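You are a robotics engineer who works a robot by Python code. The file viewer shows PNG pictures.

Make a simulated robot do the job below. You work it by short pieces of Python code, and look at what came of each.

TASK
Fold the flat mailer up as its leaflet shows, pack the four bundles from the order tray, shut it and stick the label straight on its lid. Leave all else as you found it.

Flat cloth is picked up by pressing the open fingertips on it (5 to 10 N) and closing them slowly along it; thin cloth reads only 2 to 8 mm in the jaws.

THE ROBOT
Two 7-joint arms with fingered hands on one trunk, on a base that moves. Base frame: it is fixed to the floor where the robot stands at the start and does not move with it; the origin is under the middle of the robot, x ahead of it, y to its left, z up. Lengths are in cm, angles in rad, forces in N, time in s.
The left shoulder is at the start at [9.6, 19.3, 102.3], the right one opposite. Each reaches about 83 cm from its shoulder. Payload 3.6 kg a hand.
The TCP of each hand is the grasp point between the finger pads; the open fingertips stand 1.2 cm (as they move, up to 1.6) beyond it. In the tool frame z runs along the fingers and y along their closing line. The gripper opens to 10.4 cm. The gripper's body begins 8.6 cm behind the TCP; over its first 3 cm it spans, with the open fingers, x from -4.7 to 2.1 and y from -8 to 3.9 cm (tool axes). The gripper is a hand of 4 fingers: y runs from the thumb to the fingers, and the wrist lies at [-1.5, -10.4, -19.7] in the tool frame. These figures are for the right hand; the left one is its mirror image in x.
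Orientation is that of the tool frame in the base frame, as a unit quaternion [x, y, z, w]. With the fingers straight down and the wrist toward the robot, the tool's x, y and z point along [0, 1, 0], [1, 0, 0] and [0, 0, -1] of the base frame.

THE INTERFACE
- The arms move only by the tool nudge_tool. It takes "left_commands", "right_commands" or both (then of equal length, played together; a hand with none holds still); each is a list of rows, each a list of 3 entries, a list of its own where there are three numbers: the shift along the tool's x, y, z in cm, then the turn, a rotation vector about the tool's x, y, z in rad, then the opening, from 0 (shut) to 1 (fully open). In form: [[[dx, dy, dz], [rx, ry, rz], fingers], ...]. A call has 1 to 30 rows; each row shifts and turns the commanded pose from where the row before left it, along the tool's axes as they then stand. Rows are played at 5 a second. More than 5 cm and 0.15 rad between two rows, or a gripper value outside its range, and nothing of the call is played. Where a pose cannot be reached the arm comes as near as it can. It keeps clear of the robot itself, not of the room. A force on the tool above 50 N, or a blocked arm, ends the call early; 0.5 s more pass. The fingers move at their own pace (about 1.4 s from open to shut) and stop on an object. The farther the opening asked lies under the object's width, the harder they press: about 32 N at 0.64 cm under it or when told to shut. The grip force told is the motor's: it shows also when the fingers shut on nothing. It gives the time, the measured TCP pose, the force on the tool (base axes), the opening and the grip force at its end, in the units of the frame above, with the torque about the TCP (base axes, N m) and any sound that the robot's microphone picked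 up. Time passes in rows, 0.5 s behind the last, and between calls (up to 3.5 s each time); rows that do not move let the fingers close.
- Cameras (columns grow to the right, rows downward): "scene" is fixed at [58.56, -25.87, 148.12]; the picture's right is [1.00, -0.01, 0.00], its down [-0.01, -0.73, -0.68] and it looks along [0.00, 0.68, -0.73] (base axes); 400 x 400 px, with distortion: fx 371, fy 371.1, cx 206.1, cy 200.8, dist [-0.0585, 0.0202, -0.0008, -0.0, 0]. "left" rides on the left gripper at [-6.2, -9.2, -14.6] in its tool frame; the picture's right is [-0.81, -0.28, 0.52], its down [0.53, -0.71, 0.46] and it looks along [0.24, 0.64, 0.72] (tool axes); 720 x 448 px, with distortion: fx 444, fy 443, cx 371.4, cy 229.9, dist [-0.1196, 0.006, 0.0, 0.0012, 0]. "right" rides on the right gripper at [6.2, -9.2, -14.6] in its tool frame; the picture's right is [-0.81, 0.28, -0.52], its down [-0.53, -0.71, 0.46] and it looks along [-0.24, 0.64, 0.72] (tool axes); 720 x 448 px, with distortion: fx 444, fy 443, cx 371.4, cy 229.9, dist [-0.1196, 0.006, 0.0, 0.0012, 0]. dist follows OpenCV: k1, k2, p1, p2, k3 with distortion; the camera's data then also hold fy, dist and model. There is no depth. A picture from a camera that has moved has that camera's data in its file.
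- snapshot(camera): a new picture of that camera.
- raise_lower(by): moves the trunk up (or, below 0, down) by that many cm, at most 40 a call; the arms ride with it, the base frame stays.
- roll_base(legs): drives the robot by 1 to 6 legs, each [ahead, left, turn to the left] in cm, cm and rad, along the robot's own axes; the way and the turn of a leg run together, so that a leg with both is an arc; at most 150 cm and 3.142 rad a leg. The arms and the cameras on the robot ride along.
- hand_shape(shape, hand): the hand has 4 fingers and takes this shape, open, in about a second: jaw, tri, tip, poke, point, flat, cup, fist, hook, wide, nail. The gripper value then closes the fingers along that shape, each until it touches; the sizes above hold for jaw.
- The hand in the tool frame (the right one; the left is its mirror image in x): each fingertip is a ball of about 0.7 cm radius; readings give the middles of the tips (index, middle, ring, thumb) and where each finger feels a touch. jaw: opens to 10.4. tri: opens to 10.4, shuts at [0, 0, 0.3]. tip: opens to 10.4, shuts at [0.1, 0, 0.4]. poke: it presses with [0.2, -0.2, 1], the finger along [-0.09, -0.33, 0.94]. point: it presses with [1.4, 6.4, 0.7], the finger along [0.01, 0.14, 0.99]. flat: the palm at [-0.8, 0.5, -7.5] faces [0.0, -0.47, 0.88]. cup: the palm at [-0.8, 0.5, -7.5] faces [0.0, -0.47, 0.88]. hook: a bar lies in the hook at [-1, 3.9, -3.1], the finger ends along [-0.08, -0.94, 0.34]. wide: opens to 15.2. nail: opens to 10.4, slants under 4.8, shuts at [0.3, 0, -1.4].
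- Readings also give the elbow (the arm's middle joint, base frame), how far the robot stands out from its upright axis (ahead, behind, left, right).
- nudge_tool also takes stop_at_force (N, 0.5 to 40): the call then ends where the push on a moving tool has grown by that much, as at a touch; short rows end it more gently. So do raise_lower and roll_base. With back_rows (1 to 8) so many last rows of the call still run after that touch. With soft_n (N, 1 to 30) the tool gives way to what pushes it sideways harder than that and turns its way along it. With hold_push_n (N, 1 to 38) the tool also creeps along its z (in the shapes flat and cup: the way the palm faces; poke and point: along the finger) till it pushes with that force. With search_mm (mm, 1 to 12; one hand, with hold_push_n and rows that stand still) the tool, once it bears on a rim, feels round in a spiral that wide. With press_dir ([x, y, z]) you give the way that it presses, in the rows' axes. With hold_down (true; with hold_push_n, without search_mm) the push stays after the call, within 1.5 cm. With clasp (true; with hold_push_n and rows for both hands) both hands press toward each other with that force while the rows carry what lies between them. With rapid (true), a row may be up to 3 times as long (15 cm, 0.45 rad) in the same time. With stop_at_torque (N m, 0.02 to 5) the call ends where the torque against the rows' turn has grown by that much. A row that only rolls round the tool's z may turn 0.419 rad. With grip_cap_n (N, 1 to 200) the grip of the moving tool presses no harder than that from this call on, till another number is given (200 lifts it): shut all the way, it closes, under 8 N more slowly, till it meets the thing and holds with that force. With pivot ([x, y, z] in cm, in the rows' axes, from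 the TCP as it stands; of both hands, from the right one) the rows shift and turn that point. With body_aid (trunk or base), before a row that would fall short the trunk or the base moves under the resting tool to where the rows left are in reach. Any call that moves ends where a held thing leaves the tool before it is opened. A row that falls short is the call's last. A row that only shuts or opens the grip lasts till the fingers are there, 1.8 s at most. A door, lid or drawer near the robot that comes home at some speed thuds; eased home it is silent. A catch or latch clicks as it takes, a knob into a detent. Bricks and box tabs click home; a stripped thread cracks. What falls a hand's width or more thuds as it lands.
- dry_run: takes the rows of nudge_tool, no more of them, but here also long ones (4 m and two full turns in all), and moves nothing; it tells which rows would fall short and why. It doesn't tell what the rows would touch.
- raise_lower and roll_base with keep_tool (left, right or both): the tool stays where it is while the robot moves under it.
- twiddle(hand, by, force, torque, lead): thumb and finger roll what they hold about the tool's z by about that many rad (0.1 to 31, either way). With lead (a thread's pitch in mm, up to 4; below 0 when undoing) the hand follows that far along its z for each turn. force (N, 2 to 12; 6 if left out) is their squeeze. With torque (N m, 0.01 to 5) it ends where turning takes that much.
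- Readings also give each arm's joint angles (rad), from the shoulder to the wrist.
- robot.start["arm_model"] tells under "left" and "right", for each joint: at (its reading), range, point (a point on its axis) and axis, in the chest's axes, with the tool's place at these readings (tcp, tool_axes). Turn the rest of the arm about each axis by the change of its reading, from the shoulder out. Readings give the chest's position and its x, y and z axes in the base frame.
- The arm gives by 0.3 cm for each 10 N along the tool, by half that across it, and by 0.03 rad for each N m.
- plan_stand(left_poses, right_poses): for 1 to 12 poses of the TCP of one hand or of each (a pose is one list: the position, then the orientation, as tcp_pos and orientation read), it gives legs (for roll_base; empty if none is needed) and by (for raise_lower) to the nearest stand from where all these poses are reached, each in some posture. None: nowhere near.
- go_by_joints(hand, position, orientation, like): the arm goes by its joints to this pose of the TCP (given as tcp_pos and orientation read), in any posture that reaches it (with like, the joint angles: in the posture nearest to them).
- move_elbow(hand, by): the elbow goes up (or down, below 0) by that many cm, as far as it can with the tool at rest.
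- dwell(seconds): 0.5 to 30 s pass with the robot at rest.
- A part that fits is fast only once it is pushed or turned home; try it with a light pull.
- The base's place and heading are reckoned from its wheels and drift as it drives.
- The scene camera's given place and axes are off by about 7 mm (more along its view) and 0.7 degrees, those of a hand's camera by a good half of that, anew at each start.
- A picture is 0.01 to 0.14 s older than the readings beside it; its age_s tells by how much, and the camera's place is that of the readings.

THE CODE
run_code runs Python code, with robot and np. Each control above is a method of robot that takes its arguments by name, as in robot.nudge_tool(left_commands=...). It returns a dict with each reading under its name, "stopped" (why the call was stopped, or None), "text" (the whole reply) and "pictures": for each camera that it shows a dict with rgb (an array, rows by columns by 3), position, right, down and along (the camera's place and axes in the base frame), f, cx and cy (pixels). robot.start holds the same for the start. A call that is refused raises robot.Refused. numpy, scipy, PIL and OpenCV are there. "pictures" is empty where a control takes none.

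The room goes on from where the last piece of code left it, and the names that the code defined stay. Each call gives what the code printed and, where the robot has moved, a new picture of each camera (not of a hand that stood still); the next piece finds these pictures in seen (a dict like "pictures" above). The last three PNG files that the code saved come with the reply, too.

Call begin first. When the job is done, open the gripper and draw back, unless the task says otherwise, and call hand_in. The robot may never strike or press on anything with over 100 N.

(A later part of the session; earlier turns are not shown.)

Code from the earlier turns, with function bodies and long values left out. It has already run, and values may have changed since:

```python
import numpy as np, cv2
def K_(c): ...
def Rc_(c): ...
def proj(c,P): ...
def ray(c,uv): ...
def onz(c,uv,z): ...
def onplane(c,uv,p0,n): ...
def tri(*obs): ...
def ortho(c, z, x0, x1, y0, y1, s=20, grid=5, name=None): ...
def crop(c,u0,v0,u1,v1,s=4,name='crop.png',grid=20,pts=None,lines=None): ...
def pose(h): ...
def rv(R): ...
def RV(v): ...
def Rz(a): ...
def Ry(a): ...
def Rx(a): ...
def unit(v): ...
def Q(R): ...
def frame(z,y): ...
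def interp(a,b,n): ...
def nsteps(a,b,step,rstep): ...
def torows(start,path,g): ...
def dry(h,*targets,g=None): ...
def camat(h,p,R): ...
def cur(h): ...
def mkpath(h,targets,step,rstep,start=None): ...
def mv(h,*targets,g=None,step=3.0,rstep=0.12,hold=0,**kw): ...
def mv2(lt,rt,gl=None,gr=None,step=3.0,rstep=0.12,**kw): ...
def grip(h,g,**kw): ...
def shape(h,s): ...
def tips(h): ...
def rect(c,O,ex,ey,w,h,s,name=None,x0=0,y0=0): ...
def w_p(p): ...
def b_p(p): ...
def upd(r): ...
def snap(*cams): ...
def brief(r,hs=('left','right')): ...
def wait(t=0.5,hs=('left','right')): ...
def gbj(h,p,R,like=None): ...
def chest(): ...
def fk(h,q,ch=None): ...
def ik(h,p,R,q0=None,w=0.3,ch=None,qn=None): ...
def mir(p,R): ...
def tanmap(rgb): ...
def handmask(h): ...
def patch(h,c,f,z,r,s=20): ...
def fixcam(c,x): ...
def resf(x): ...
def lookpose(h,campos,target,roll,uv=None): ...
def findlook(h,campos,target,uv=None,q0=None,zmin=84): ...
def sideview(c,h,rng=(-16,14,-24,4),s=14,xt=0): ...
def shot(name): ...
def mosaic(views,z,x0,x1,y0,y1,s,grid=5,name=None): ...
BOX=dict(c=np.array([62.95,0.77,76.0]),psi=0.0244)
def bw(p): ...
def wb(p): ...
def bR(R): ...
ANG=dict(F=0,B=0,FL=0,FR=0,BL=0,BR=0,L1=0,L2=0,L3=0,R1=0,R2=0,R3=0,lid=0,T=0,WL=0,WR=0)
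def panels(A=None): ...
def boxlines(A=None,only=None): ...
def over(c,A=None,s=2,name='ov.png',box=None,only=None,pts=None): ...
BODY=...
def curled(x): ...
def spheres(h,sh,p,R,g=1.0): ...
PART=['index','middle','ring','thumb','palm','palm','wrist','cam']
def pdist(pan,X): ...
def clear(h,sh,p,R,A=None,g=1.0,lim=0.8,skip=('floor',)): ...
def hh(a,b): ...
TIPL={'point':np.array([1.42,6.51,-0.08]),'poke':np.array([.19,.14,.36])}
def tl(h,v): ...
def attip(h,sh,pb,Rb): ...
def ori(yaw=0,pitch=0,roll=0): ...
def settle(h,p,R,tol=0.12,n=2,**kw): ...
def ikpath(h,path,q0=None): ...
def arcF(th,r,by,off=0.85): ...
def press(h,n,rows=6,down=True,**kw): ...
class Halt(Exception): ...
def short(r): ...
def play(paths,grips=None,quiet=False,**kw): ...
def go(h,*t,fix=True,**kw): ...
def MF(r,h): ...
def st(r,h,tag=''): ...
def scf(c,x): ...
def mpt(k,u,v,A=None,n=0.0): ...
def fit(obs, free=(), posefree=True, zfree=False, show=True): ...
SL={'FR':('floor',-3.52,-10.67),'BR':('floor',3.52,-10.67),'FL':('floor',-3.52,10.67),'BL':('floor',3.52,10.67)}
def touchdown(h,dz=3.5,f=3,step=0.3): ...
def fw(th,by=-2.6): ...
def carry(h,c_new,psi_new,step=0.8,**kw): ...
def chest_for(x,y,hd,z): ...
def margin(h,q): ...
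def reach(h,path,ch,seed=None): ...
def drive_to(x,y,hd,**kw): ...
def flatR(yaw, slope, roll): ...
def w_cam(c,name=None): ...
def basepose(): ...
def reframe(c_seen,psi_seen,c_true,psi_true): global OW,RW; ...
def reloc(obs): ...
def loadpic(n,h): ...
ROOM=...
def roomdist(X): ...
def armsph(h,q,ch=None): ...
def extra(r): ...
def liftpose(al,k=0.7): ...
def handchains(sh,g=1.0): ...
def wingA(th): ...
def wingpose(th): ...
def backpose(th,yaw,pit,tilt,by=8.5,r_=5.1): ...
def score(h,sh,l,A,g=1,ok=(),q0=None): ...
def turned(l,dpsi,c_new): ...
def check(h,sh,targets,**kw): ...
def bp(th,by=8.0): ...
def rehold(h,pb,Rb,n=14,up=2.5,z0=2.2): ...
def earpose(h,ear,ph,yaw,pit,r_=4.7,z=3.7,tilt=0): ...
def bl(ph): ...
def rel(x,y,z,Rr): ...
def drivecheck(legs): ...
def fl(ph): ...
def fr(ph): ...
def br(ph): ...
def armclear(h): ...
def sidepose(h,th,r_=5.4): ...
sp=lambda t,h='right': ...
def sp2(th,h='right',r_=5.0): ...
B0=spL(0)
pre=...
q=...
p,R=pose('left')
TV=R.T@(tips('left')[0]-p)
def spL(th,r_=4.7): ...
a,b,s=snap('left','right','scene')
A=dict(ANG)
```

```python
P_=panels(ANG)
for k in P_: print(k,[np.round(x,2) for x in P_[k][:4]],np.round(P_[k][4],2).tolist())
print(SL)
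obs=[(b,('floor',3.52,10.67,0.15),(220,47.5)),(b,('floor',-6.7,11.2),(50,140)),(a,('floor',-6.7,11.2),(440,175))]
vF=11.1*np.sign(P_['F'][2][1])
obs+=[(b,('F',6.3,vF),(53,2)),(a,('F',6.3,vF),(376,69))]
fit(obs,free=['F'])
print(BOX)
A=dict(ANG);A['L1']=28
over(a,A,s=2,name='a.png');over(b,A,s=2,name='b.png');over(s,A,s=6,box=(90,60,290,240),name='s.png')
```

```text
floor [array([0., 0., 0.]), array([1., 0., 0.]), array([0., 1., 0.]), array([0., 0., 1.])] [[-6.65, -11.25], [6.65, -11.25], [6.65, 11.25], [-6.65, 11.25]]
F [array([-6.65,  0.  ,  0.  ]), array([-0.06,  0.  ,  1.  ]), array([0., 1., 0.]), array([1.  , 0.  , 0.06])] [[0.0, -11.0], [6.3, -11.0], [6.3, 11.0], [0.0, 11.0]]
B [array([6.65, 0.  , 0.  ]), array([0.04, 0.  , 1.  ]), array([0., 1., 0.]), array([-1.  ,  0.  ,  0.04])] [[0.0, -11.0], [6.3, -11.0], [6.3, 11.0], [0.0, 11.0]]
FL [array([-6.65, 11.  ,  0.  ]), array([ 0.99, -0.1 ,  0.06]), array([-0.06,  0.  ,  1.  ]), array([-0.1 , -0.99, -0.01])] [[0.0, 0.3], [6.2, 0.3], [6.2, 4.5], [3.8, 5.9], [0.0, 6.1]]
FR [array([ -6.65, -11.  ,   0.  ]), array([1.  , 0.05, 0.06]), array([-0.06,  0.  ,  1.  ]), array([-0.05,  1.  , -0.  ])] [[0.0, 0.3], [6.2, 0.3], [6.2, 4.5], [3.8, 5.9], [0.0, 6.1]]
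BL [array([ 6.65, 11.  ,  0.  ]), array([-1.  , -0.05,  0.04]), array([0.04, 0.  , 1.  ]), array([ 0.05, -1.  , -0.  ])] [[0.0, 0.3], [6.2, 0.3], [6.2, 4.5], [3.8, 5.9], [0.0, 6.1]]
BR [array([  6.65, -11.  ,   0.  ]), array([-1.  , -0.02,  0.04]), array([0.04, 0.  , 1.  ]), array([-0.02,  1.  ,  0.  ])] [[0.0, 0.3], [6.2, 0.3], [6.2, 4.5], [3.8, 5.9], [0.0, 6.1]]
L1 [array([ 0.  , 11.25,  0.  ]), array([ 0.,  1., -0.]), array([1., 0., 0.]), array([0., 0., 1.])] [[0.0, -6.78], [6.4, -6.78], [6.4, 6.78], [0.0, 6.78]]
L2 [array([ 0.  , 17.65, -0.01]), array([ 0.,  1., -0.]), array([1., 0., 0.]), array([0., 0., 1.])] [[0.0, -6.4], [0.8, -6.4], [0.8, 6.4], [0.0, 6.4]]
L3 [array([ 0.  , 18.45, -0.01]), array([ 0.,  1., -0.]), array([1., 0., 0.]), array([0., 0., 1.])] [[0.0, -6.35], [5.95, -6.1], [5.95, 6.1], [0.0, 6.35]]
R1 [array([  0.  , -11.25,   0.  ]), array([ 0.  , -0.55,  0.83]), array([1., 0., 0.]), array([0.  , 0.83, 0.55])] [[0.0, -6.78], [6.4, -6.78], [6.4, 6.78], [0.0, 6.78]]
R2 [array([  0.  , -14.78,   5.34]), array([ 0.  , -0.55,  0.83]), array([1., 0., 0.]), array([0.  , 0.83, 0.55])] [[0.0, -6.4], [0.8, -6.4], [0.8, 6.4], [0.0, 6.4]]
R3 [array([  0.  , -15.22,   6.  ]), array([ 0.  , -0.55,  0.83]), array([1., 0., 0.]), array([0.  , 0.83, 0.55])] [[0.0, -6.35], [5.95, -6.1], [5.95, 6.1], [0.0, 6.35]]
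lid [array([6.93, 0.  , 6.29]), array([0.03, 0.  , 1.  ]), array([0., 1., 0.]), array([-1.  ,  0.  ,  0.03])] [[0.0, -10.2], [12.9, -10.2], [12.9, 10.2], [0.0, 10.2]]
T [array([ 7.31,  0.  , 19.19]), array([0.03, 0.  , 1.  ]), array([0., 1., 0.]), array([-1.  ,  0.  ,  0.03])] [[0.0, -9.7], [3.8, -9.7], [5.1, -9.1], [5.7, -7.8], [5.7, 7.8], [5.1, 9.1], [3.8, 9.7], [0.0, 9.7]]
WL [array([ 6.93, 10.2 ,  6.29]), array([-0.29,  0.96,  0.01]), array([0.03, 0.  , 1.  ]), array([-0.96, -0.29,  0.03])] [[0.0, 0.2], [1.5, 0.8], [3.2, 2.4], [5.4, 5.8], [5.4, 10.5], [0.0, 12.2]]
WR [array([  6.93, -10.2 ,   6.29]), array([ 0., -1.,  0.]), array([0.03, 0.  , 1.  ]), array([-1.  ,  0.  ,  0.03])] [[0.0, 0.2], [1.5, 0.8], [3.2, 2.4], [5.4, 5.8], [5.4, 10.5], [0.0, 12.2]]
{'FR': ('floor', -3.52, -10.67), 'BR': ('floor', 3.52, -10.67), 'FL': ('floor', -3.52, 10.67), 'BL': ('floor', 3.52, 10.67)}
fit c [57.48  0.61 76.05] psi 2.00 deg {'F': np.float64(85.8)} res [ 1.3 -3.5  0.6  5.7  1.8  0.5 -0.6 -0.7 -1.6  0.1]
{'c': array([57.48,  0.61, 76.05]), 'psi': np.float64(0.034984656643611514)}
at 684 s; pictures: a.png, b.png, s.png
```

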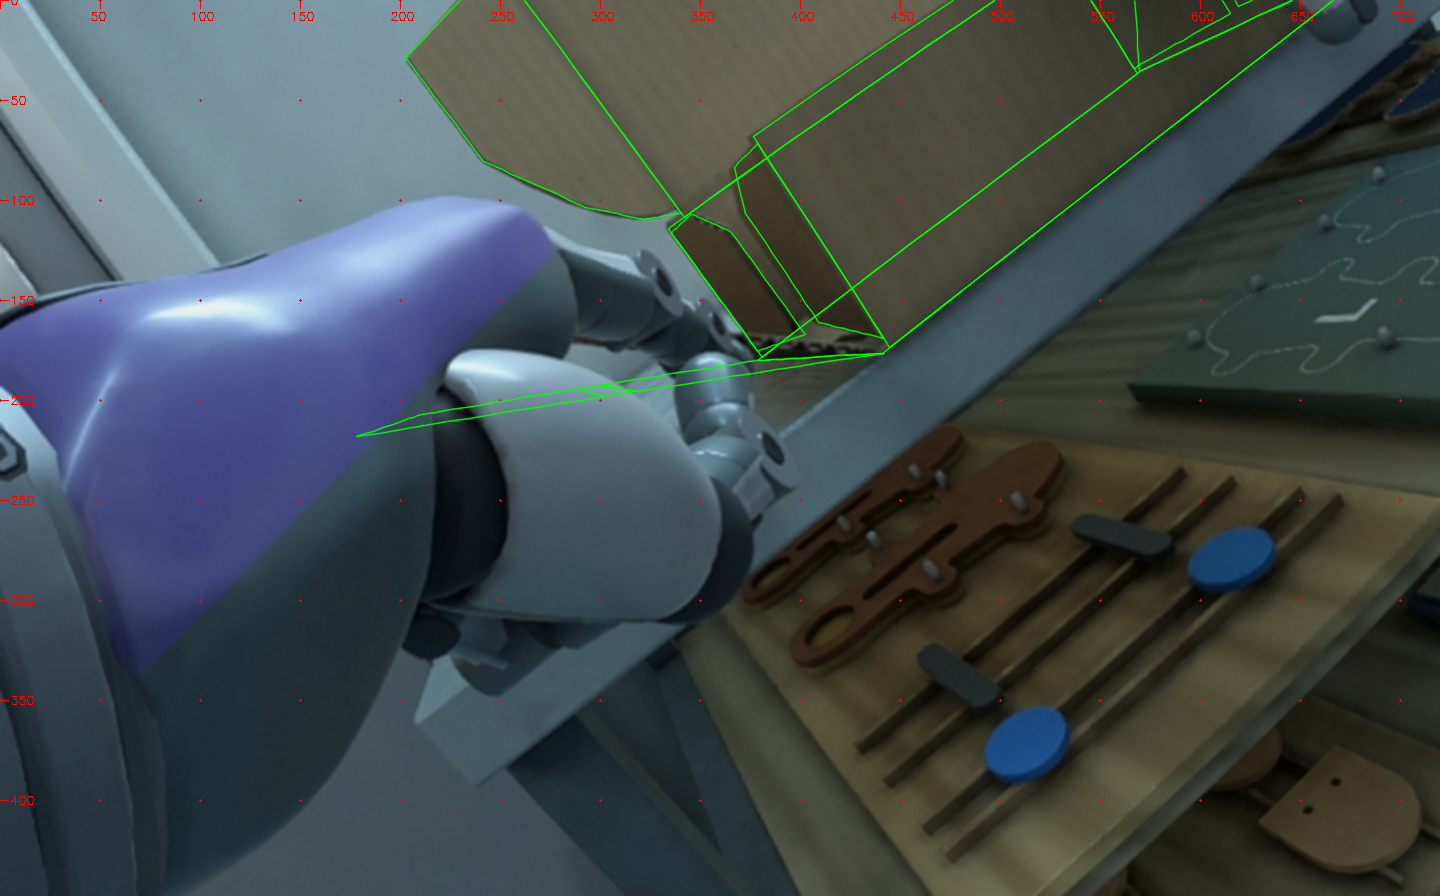

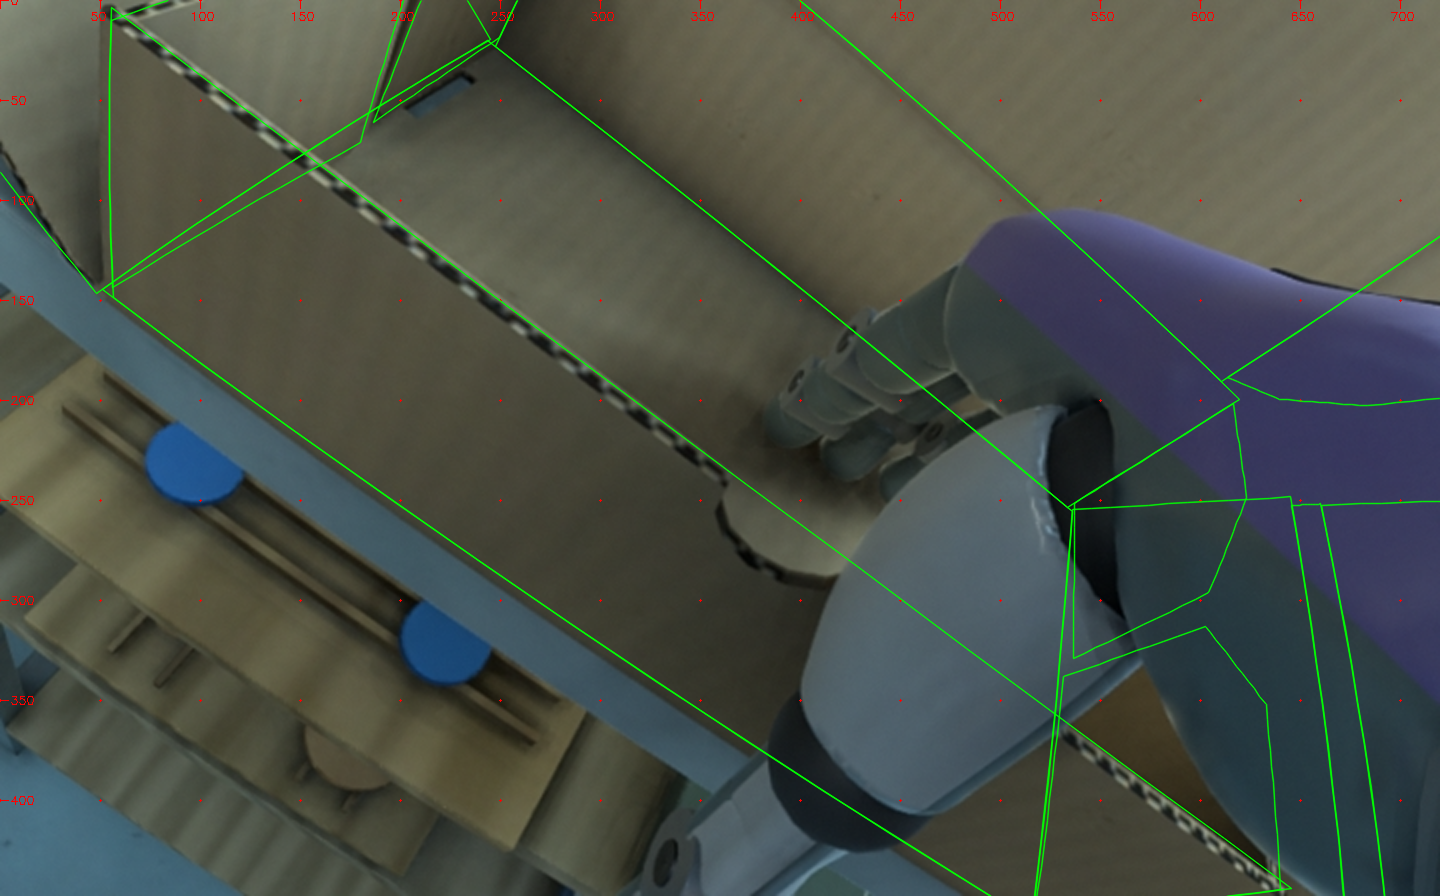

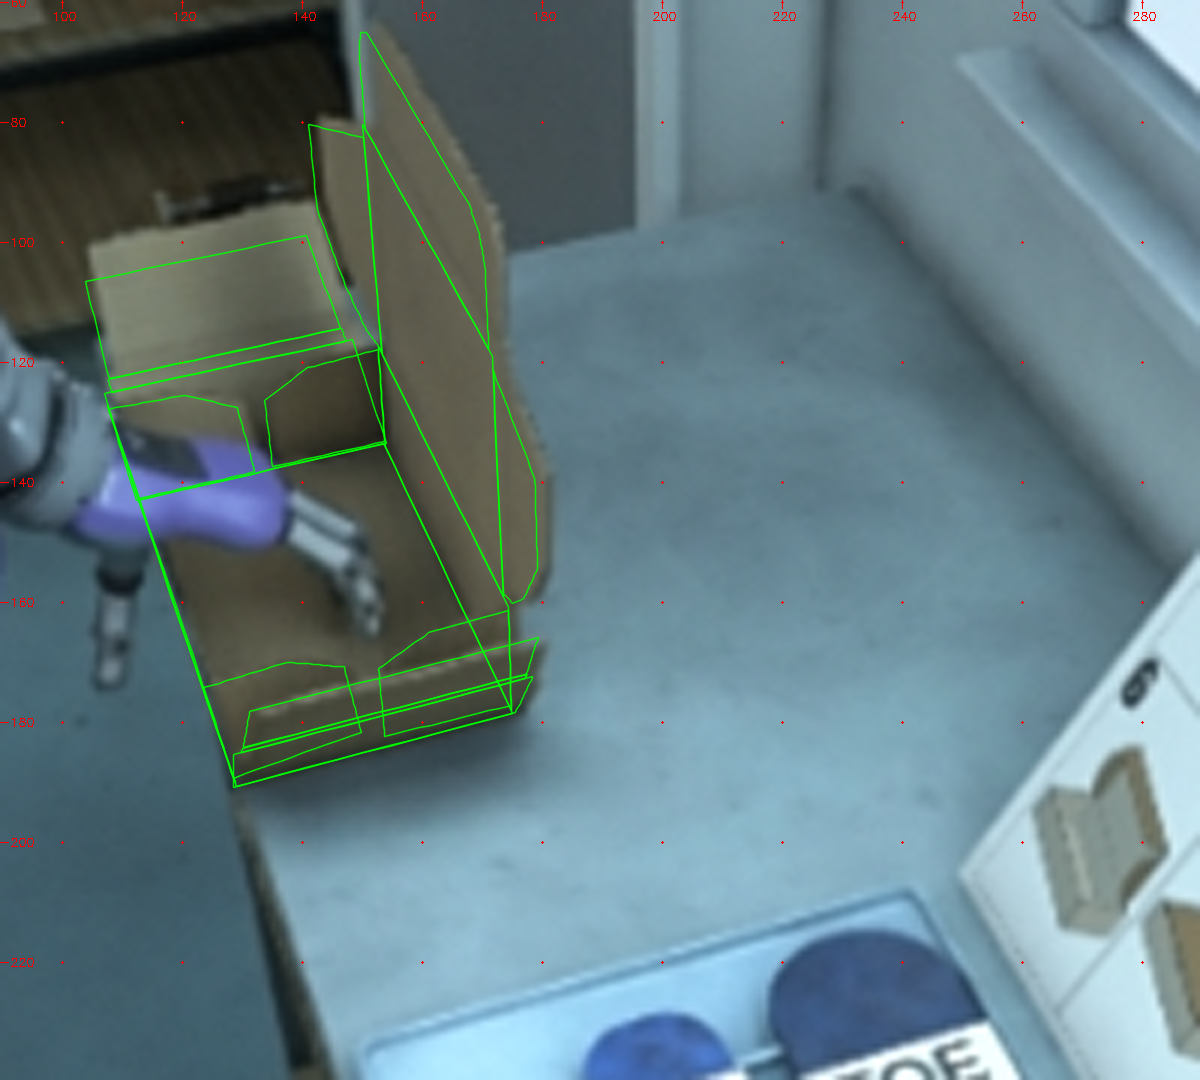

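```python
print(wb(tips('left'))[0])
def spL(th):
    o,U,V,N,_=panels({'L1':th})['L1']; v=np.interp(th,[35,55,70,85],[-6.1,-5.7,-4.8,-3.6]); r_=np.interp(th,[35,45],[4.7,5.0])
    yaw=np.interp(th,[30,45,70],[26,42,58]); pit=np.interp(th,[30,45,90],[35,31,20])
    Rw=bR(ori(-yaw,pit)); return bw(o+r_*U+v*V-N*0.9)-Rw@TV,Rw
q=None
for t in (42,50,60,70,80,90):
    A=dict(ANG);A['L1']=t; l=spL(t)
    print(t,end=' '); q=check('left','point',[l],A=A,start=l,q0=q,lim=1.2)
for t in (42,50,60,70):
    r=mv('left',spL(t),step=0.7,stop_at_force=8,quiet=True); st(r,'left',str(t))
    if r['stopped']: break
a,b,s=snap('left','right','scene')
A=dict(ANG);A['L1']=70
over(a,A,s=2,name='a.png');over(b,A,s=2,name='b.png')
```

```text
[-6.95 14.91  2.09]
42 check left n=1 reach err 0.00 margin 0.56 qend [ 0.69  1.15 -0.77  1.95 -0.05 -0.06  0.99] {'L1:index': (-0.8, 0), 'L2:index': (-0.6, 0), 'L3:index': (-0.2, 0)}
50 check left n=1 reach err 0.00 margin 0.61 qend [ 1.06  1.23 -1.14  1.9  -0.05  0.05  1.09] {'L1:index': (-0.7, 0), 'L2:index': (-0.7, 0), 'L3:index': (-0.6, 0)}
60 check left n=1 reach err 0.00 margin 0.68 qend [ 1.46  1.23 -1.53  1.84 -0.2   0.15  1.3 ] {'L1:index': (-0.5, 0), 'L2:index': (-0.4, 0), 'L3:index': (-0.4, 0)}
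70 check left n=1 reach err 0.00 margin 0.76 qend [ 1.7   1.18 -1.73  1.75 -0.34  0.28  1.48] {'L1:index': (-0.4, 0), 'L2:index': (-0.2, 0), 'L3:index': (-0.0, 0)}
80 check left n=1 reach err 0.00 margin 0.69 qend [ 1.86  1.14 -1.88  1.76 -0.41  0.25  1.6 ] {'L1:index': (-0.4, 0), 'L2:index': (0.0, 0), 'L3:index': (0.2, 0)}
90 check left n=1 reach err 0.00 margin 0.54 qend [ 2.    1.1  -2.03  1.77 -0.45  0.21  1.71] {'FL:index': (0.3, 0), 'L1:index': (-0.3, 0), 'L2:index': (0.2, 0), 'L3:index': (0.4, 0)}
42 tip [-6.16 15.21  3.24] F [-2.26  1.11 -2.3 ] touch [[-1.85, 7.02, -0.24], None, None, None] | None []
50 tip [-5.47 15.12  3.81] F [-1.24  1.6  -0.1 ] touch [[-1.75, 7.07, -0.42], None, None, None] | None []
60 tip [-5.66 14.55  4.19] F [-0.57  1.69 -0.5 ] touch [[-1.93, 6.75, -0.26], None, None, None] | None []
70 tip [-4.74 13.84  4.47] F [-0.84  2.42 -1.1 ] touch [[-1.89, 6.69, -0.02], None, None, None] | None []
at 689 s; pictures: scene, left, a.png, b.png
```

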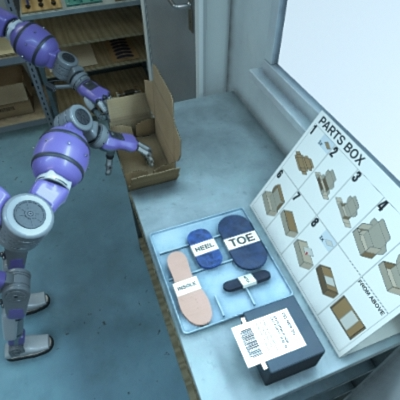

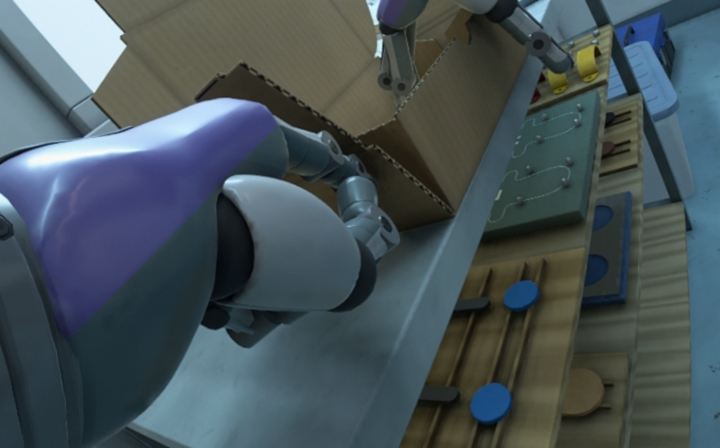

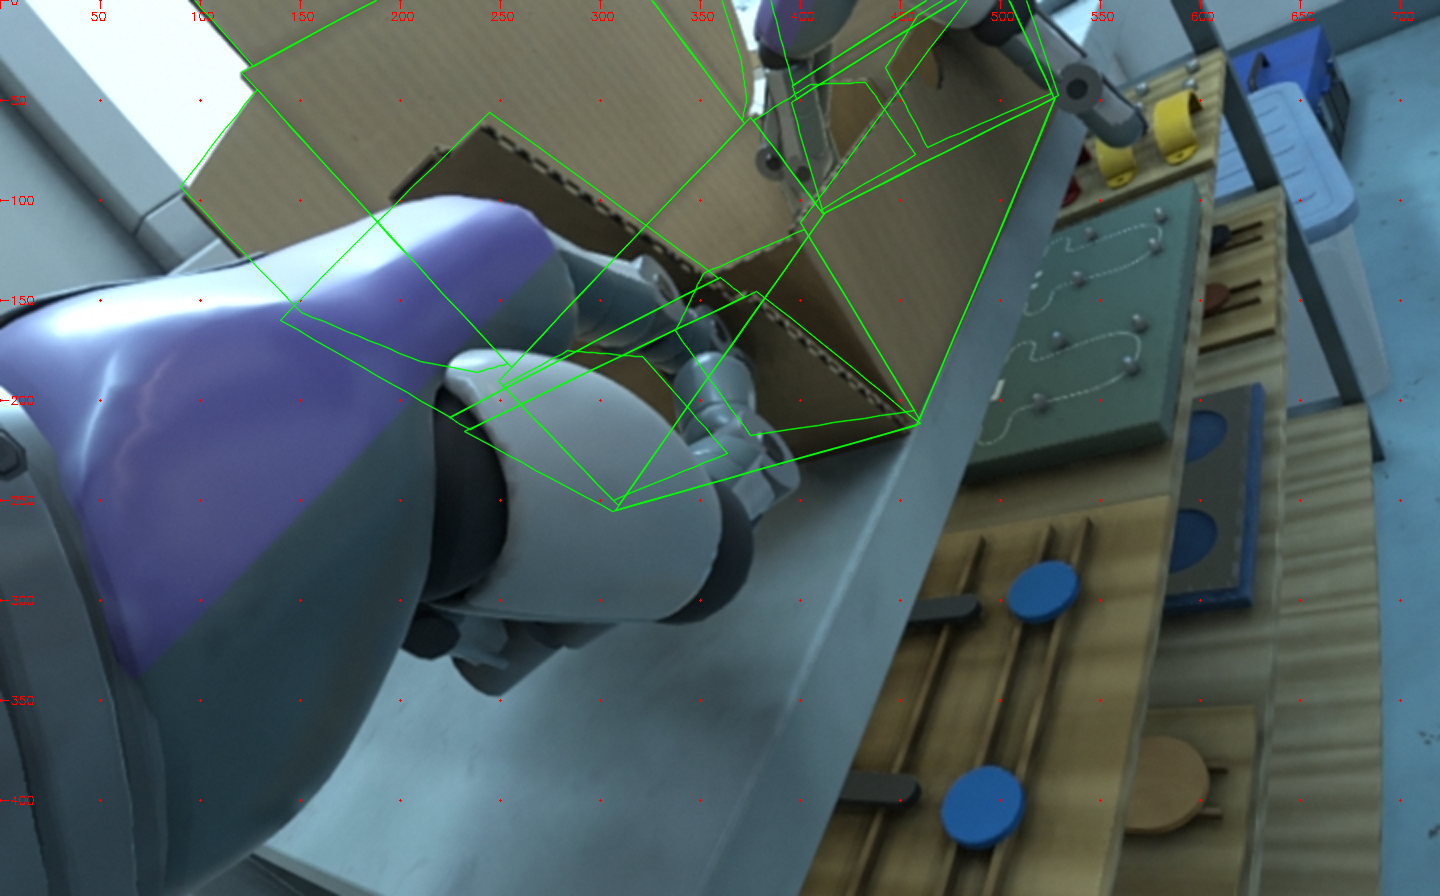

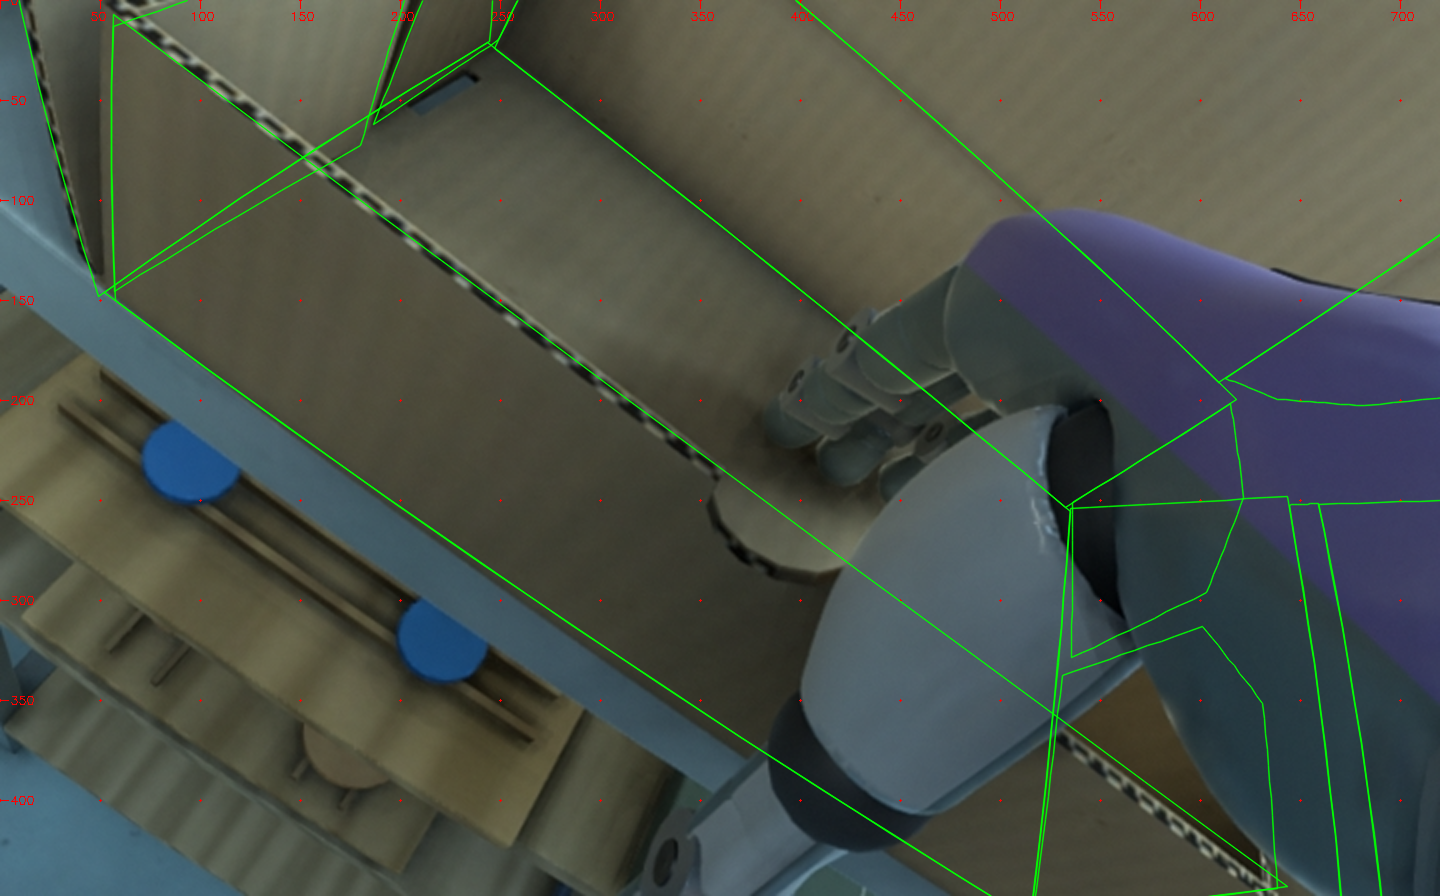

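```python
over(s,A,s=9,box=(95,55,205,165),name='s.png'); crop(s,95,55,205,165,s=9,name='s2.png',grid=1000); crop(a,60,0,360,200,s=4,name='a2.png',grid=1000)
P_=panels(A); o,U,V,N,poly=P_['WL']; print([np.round(o+u*U+v*V,1) for u,v in poly]); o,U,V,N,poly=P_['L3']; print([np.round(o+u*U+v*V,1) for u,v in poly])
```

```text
[array([ 6.9, 10.2,  6.5]), array([ 6.5, 11.6,  7.1]), array([ 6.1, 13.3,  8.7]), array([ 5.6, 15.4, 12.1]), array([ 5.7, 15.4, 16.8]), array([ 7.3, 10.2, 18.5])]
[array([-6.4, 13.7,  6.8]), array([-6.1, 15.7, 12.4]), array([ 6.1, 15.7, 12.4]), array([ 6.4, 13.7,  6.8])]
at 689 s; pictures: s.png, s2.png, a2.png
```

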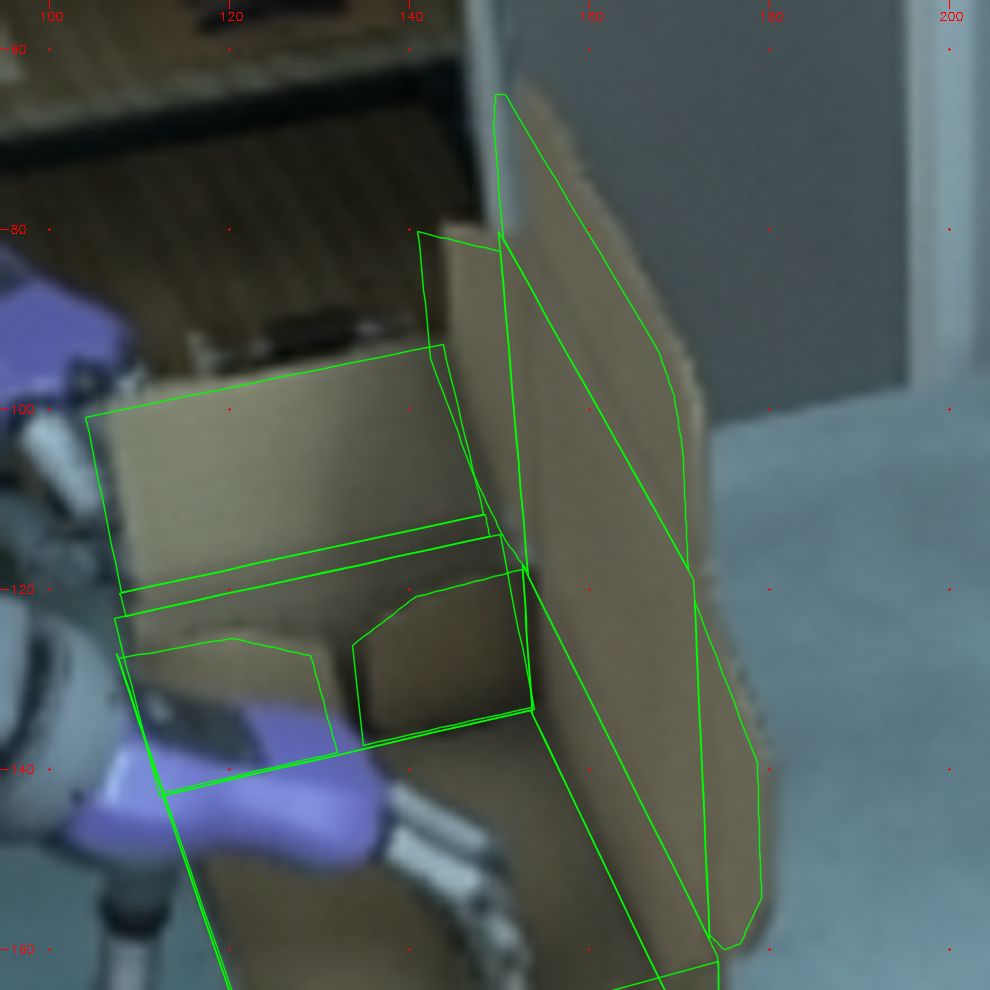

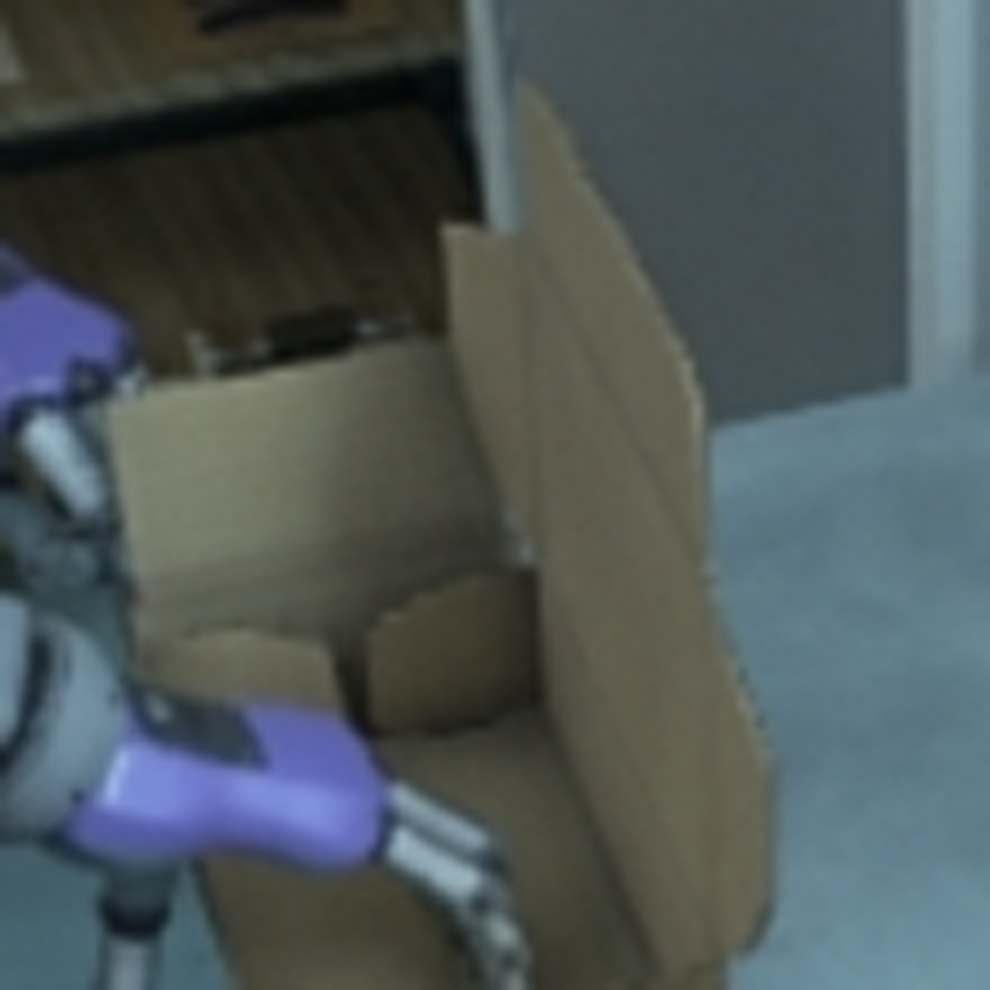

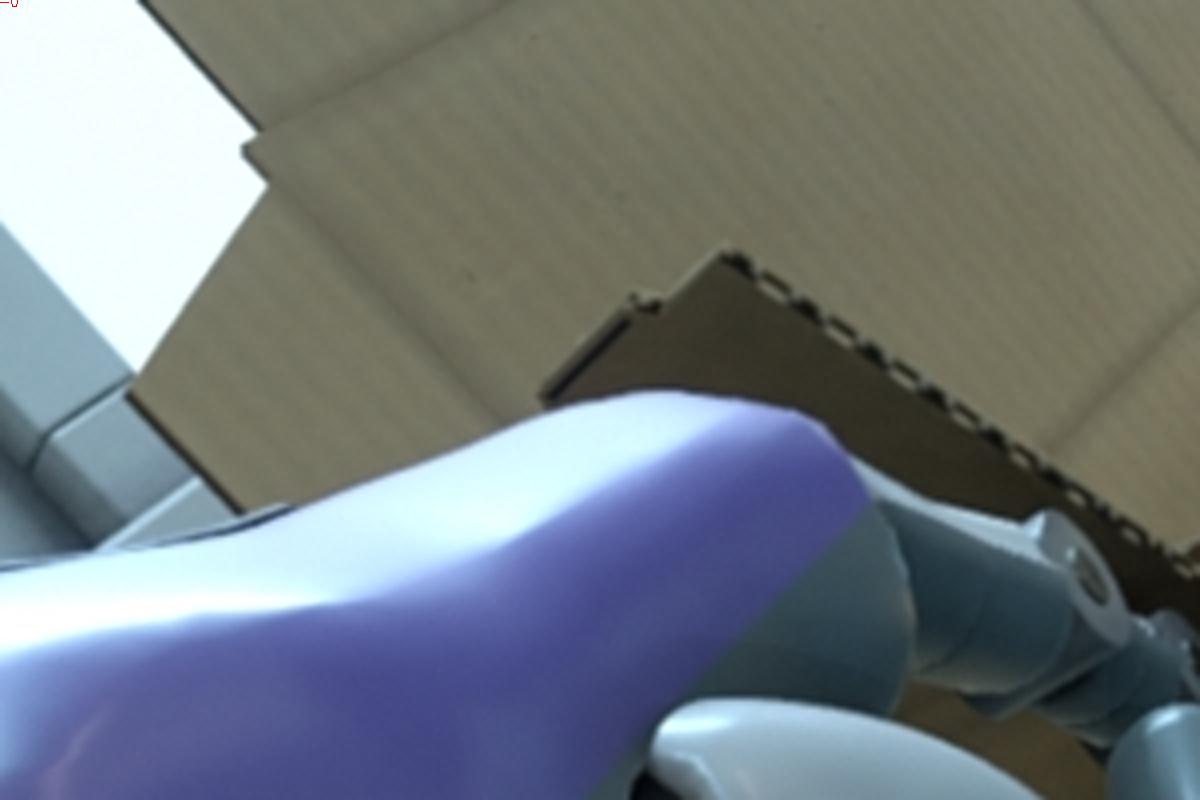

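```python
obs=[(b,('floor',3.52,10.67,0.15),(222,47.5)),(b,('floor',-6.75,11.2),(50,138)),(a,('floor',-6.75,11.2),(453,215)),(b,('F',6.3,11.1),(55,1)),(a,('F',6.3,11.1),(396,117))]
fit(obs,free=['F'])
for t in (60,50,40,32):
    r=mv('left',spL(t),step=0.8,stop_at_force=8,quiet=True); st(r,'left',str(t))
print(BODY,PART)
def tiltB(h,sh,p,R,g):
    for B_ in np.arange(88,60,-1.):
        A=dict(ANG);A['B']=B_
        c=clear(h,sh,p,R,A,g,0.0)
        c={k:v for k,v in c.items() if k.split(':')[0] in('B','lid','T','WR','WL')}
        if not c: break
        last=c
    return B_,(last if B_<88 else None)
for yaw,roll,pit,g in ((0,0,0,0),(0,0,-8,0),(60,0,0,0),(75,0,0,0),(90,0,0,0)):
    for bx in (2,3,4):
        p,R=bw([bx,-3,1.25]),bR(ori(yaw,pit,roll))
        print(yaw,pit,bx,tiltB('right','jaw',p,R,g))
```

```text
fit c [57.54  0.7  76.05] psi 1.04 deg {'F': np.float64(85.3)} res [ 1.4 -4.4  1.6  2.9  1.6 -0.5 -1.4 -3.4 -1.6 -1.4]
60 tip [-5.18 14.03  4.65] F [-0.05  2.56 -0.4 ] touch [[-1.98, 7.2, -0.08], None, None, None] | None []
50 tip [-5.99 14.86  3.74] F [0.02 0.95 0.3 ] touch [[-1.87, 6.65, -1.58], None, None, None] | None []
40 tip [-5.86 15.65  2.93] F [ 0.16 -0.16 -0.7 ] touch None | None []
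32 tip [-5.94 15.4   2.19] F [-0.48 -0.47  0.2 ] touch [[-1.89, 6.68, -1.95], None, None, None] | None []
[[(0.4, 2.2, -8.3, 1.5), (0.4, -3.5, -11.8, 2)], [(-3, 2.2, -8.3, 1.5), (-3, -3.5, -11.8, 2)], [(-1.3, -5.5, -13.2, 3.3), (-1.5, -10.4, -19.7, 4)], [(6.2, -9.4, -15, 1.5), (6.8, -11, -16.8, 2)]] ['index', 'middle', 'ring', 'thumb', 'palm', 'palm', 'wrist', 'cam']
0 0 2 (np.float64(88.0), None)
0 0 3 (np.float64(84.0), {'lid:index': -0.0, 'lid:middle': -0.0, 'lid:ring': -0.0})
0 0 4 (np.float64(75.0), {'B:middle': -0.0, 'B:ring': -0.0})
0 -8 2 (np.float64(84.0), {'lid:index': -0.1, 'lid:middle': -0.1, 'lid:ring': -0.1})
0 -8 3 (np.float64(77.0), {'lid:index': -0.1, 'lid:middle': -0.1, 'lid:ring': -0.1})
0 -8 4 (np.float64(68.0), {'B:middle': -0.1, 'B:ring': -0.1})
60 0 2 (np.float64(85.0), {'lid:palm': -0.0})
60 0 3 (np.float64(74.0), {'B:ring': -0.0})
60 0 4 (np.float64(61.0), {'B:ring': -0.4})
75 0 2 (np.float64(87.0), {'lid:palm': -0.2})
75 0 3 (np.float64(79.0), {'B:ring': -0.0})
75 0 4 (np.float64(61.0), {'B:ring': -0.5})
90 0 2 (np.float64(87.0), {'lid:palm': -0.1, 'WR:wrist': -0.1})
90 0 3 (np.float64(83.0), {'lid:palm': -0.2})
90 0 4 (np.float64(61.0), {'B:ring': -0.5})
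at 693 s; pictures: scene, left
```

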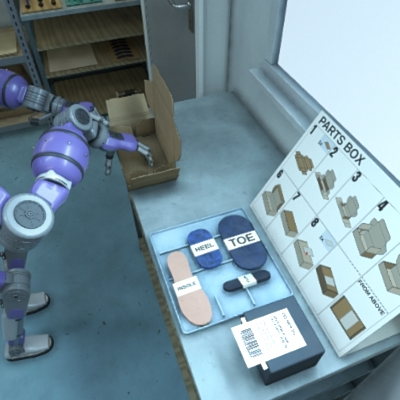

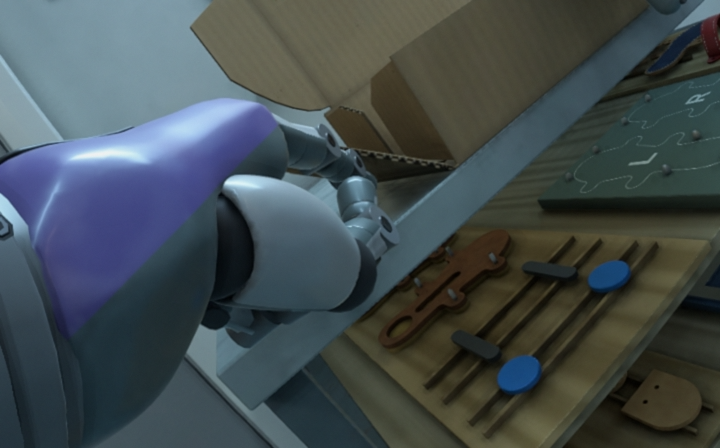

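```python
l=spL(38); go('left',(l[0]+[-0.8,0.5,0],l[1]),step=0.8,stop_at_force=5)
ANG['L1']=40
def lean(bx,by,pit,g=0.2):
    y=0.7+5.2*g; Rw=bR(ori(0,pit)); return bw([bx,by,0.97])-Rw@np.array([-1.1,y,0.4]),Rw
for bx in (3.0,3.5,4):
    for pit in (3,0,-5,-8,-12):
        print(bx,pit,tiltB('right','jaw',*lean(bx,-3,pit),0.2))
p,R=pose('right')
l=lean(3.5,-3,3)
T=[(p+[0,0,9.5],R)]
check('right','jaw',T,A=dict(ANG))
check('right','jaw',[(l[0]+[0,0,9],l[1]),l,lean(3.5,-3,-8)],A=dict(ANG),g=0.2,start=T[0])
```

```text
left at [46.77 20.76 75.15] err [-0.08  0.14 -0.15] F=[-0.47  0.48  0.8 ] q=[ 0.49  1.08 -0.56  1.97  0.06 -0.08  0.8 ]
3.0 3 (np.float64(88.0), None)
3.0 0 (np.float64(88.0), None)
3.0 -5 (np.float64(88.0), None)
3.0 -8 (np.float64(88.0), None)
3.0 -12 (np.float64(85.0), {'lid:index': -0.1, 'lid:middle': -0.1, 'lid:ring': -0.1})
3.5 3 (np.float64(88.0), None)
3.5 0 (np.float64(88.0), None)
3.5 -5 (np.float64(88.0), None)
3.5 -8 (np.float64(85.0), {'lid:index': -0.0, 'lid:middle': -0.0, 'lid:ring': -0.0})
3.5 -12 (np.float64(81.0), {'lid:index': -0.0, 'lid:middle': -0.0, 'lid:ring': -0.0})
4 3 (np.float64(88.0), None)
4 0 (np.float64(88.0), None)
4 -5 (np.float64(85.0), {'B:middle': -0.0, 'B:ring': -0.0, 'lid:index': -0.1, 'lid:middle': -0.1, 'lid:ring': -0.1})
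4 -8 (np.float64(82.0), {'lid:index': -0.1, 'lid:middle': -0.1, 'lid:ring': -0.1})
4 -12 (np.float64(78.0), {'lid:index': -0.1, 'lid:middle': -0.1, 'lid:ring': -0.1})
check right n=4 reach err 0.00 margin 0.38 qend [ 1.5   0.47 -1.07  1.98  0.49 -1.63  1.05] {}
check right n=9 reach err 0.00 margin 0.41 qend [ 1.51  0.29 -1.09  1.42  0.55 -1.41  0.92] {'table:index': (0.4, 6), 'table:middle': (0.4, 6), 'table:ring': (0.4, 6), 'table:thumb': (0.3, 6), 'B:middle': (0.0, 8), 'B:ring': (0.0, 8), 'lid:index': (-0.3, 8), 'lid:middle': (-0.3, 8), 'lid:ring': (-0.3, 8), 'B:index': (0.3, 8), 'lid:palm': (0.2, 8)}
at 695 s; pictures: scene, left
```

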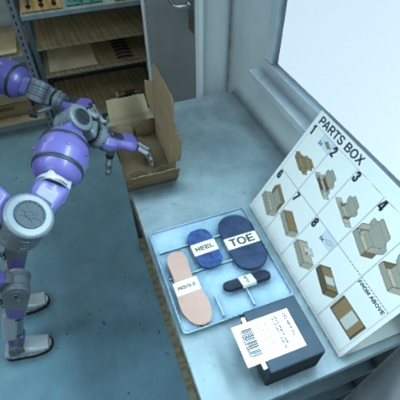

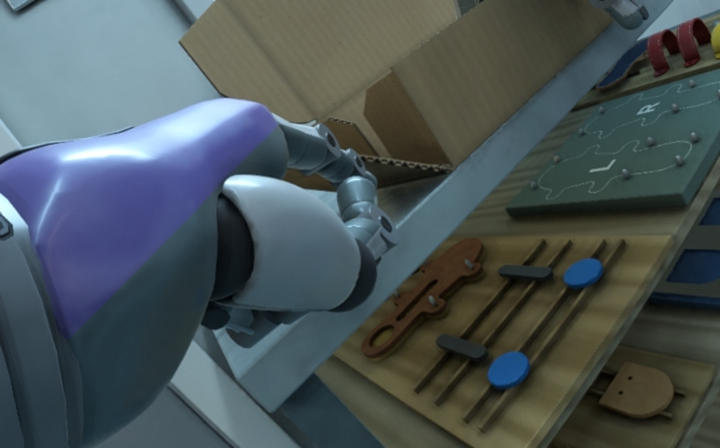

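```python
p,R=pose('right')
go('right',(p+[0,0,9.5],R),step=1.5)
grip('right',0.2)
l=lean(4.0,-3,0)
go('right',(l[0]+[0,0,9],l[1]),(l[0]+[0,0,1.1],l[1]),step=1.5,stop_at_force=5)
touchdown('right',1.5); press('right',14,rows=6,down=False); print(wb(tips('right')))
r=upd(robot.nudge_tool(right_commands=[[[0,0,0],[0.028,0,0],0.2]]*5+[[[0,0,0],[0,0,0],0.2]]*4,hold_push_n=14,hold_down=True,pivot=[-1.1,1.74,0.4])); brief(r,('right',)); print(wb(tips('right')))
a,b,s=snap('left','right','scene')
over(s,dict(ANG),s=6,box=(90,40,290,220),name='s.png');over(a,dict(ANG),s=2,name='a.png');over(b,dict(ANG),s=2,name='b.png')
```

```text
right at [52.54 -1.82 86.93] err [-0.08 -0.13  0.21] F=[0.52 0.88 0.2 ] q=[ 1.5   0.47 -1.07  1.99  0.48 -1.64  1.05]
t=699.6 stop=None
  right p=[52.52 -1.78 86.9 ] F=[-0.04 -0.73 -0.5 ] T=[ 0.02 -0.02  0.01] w=2.02 gf=0.0
  ! left_mean force: [0.12, 0.07, -0.13]
  ! right_mean force: [0.08, -0.15, 0.14]
  ! stops so far: 1
  right at [59.88 -1.25 78.53] err [ 0.05 -0.09  0.01] F=[-0.12  0.26  0.1 ] q=[ 1.48  0.34 -1.12  1.54  0.41 -1.37  1.01]
  !! ["stopped in row 5 (right hand): the force on the tool changed by as much as was asked; the commanded pose now lies on the row's line, as far along as the tool got"]
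touchdown tip [ 4.16 -1.32  1.12] F [ 0.09 -0.35  0.8 ] touch [None, None, None, [0.32, -2.26, 1.21]] | stopped in row 5 (right hand): the force on the tool changed by as much as was asked; the commanded pose now lies on the row's line, as far along as the tool got 
t=710.3 stop=None
  right p=[60.19 -1.25 77.13] F=[ 0.4  -0.67  9.  ] T=[ 0.02 -0.05 -0.02] w=1.81 gf=0.1
  ! left_mean force: [-0.12, -0.05, 0.03]
  ! right_mean force: [-1.01, -1.18, 10.88]
  ! right_touch: [[0.85, 0.66, 0.9], [-0.75, 0.99, 0.88], -, -]
  ! stops so far: 1
[[ 3.44 -1.46  1.03]
 [ 3.94 -3.07  0.97]
 [ 4.41 -4.7   1.19]
 [ 2.32 -1.91  1.22]]
t=712.6 stop=None
  right p=[60.21 -1.23 77.67] F=[-2.38 -0.43 14.5 ] T=[ 0.07 -0.29 -0.03] w=2.10 gf=0.0
  ! left_mean force: [-0.29, -0.1, -0.28]
  ! right_mean force: [-2.66, -1.4, 14.78]
  ! right_touch: [[1.03, 1.8, 1.23], [-0.69, 1.65, 1.23], -, -]
  ! stops so far: 1
[[ 4.29 -1.35  1.03]
 [ 4.44 -3.07  1.04]
 [ 4.42 -4.68  1.48]
 [ 0.83 -2.    1.49]]
at 713 s; pictures: scene, right, s.png, a.png, b.png
```

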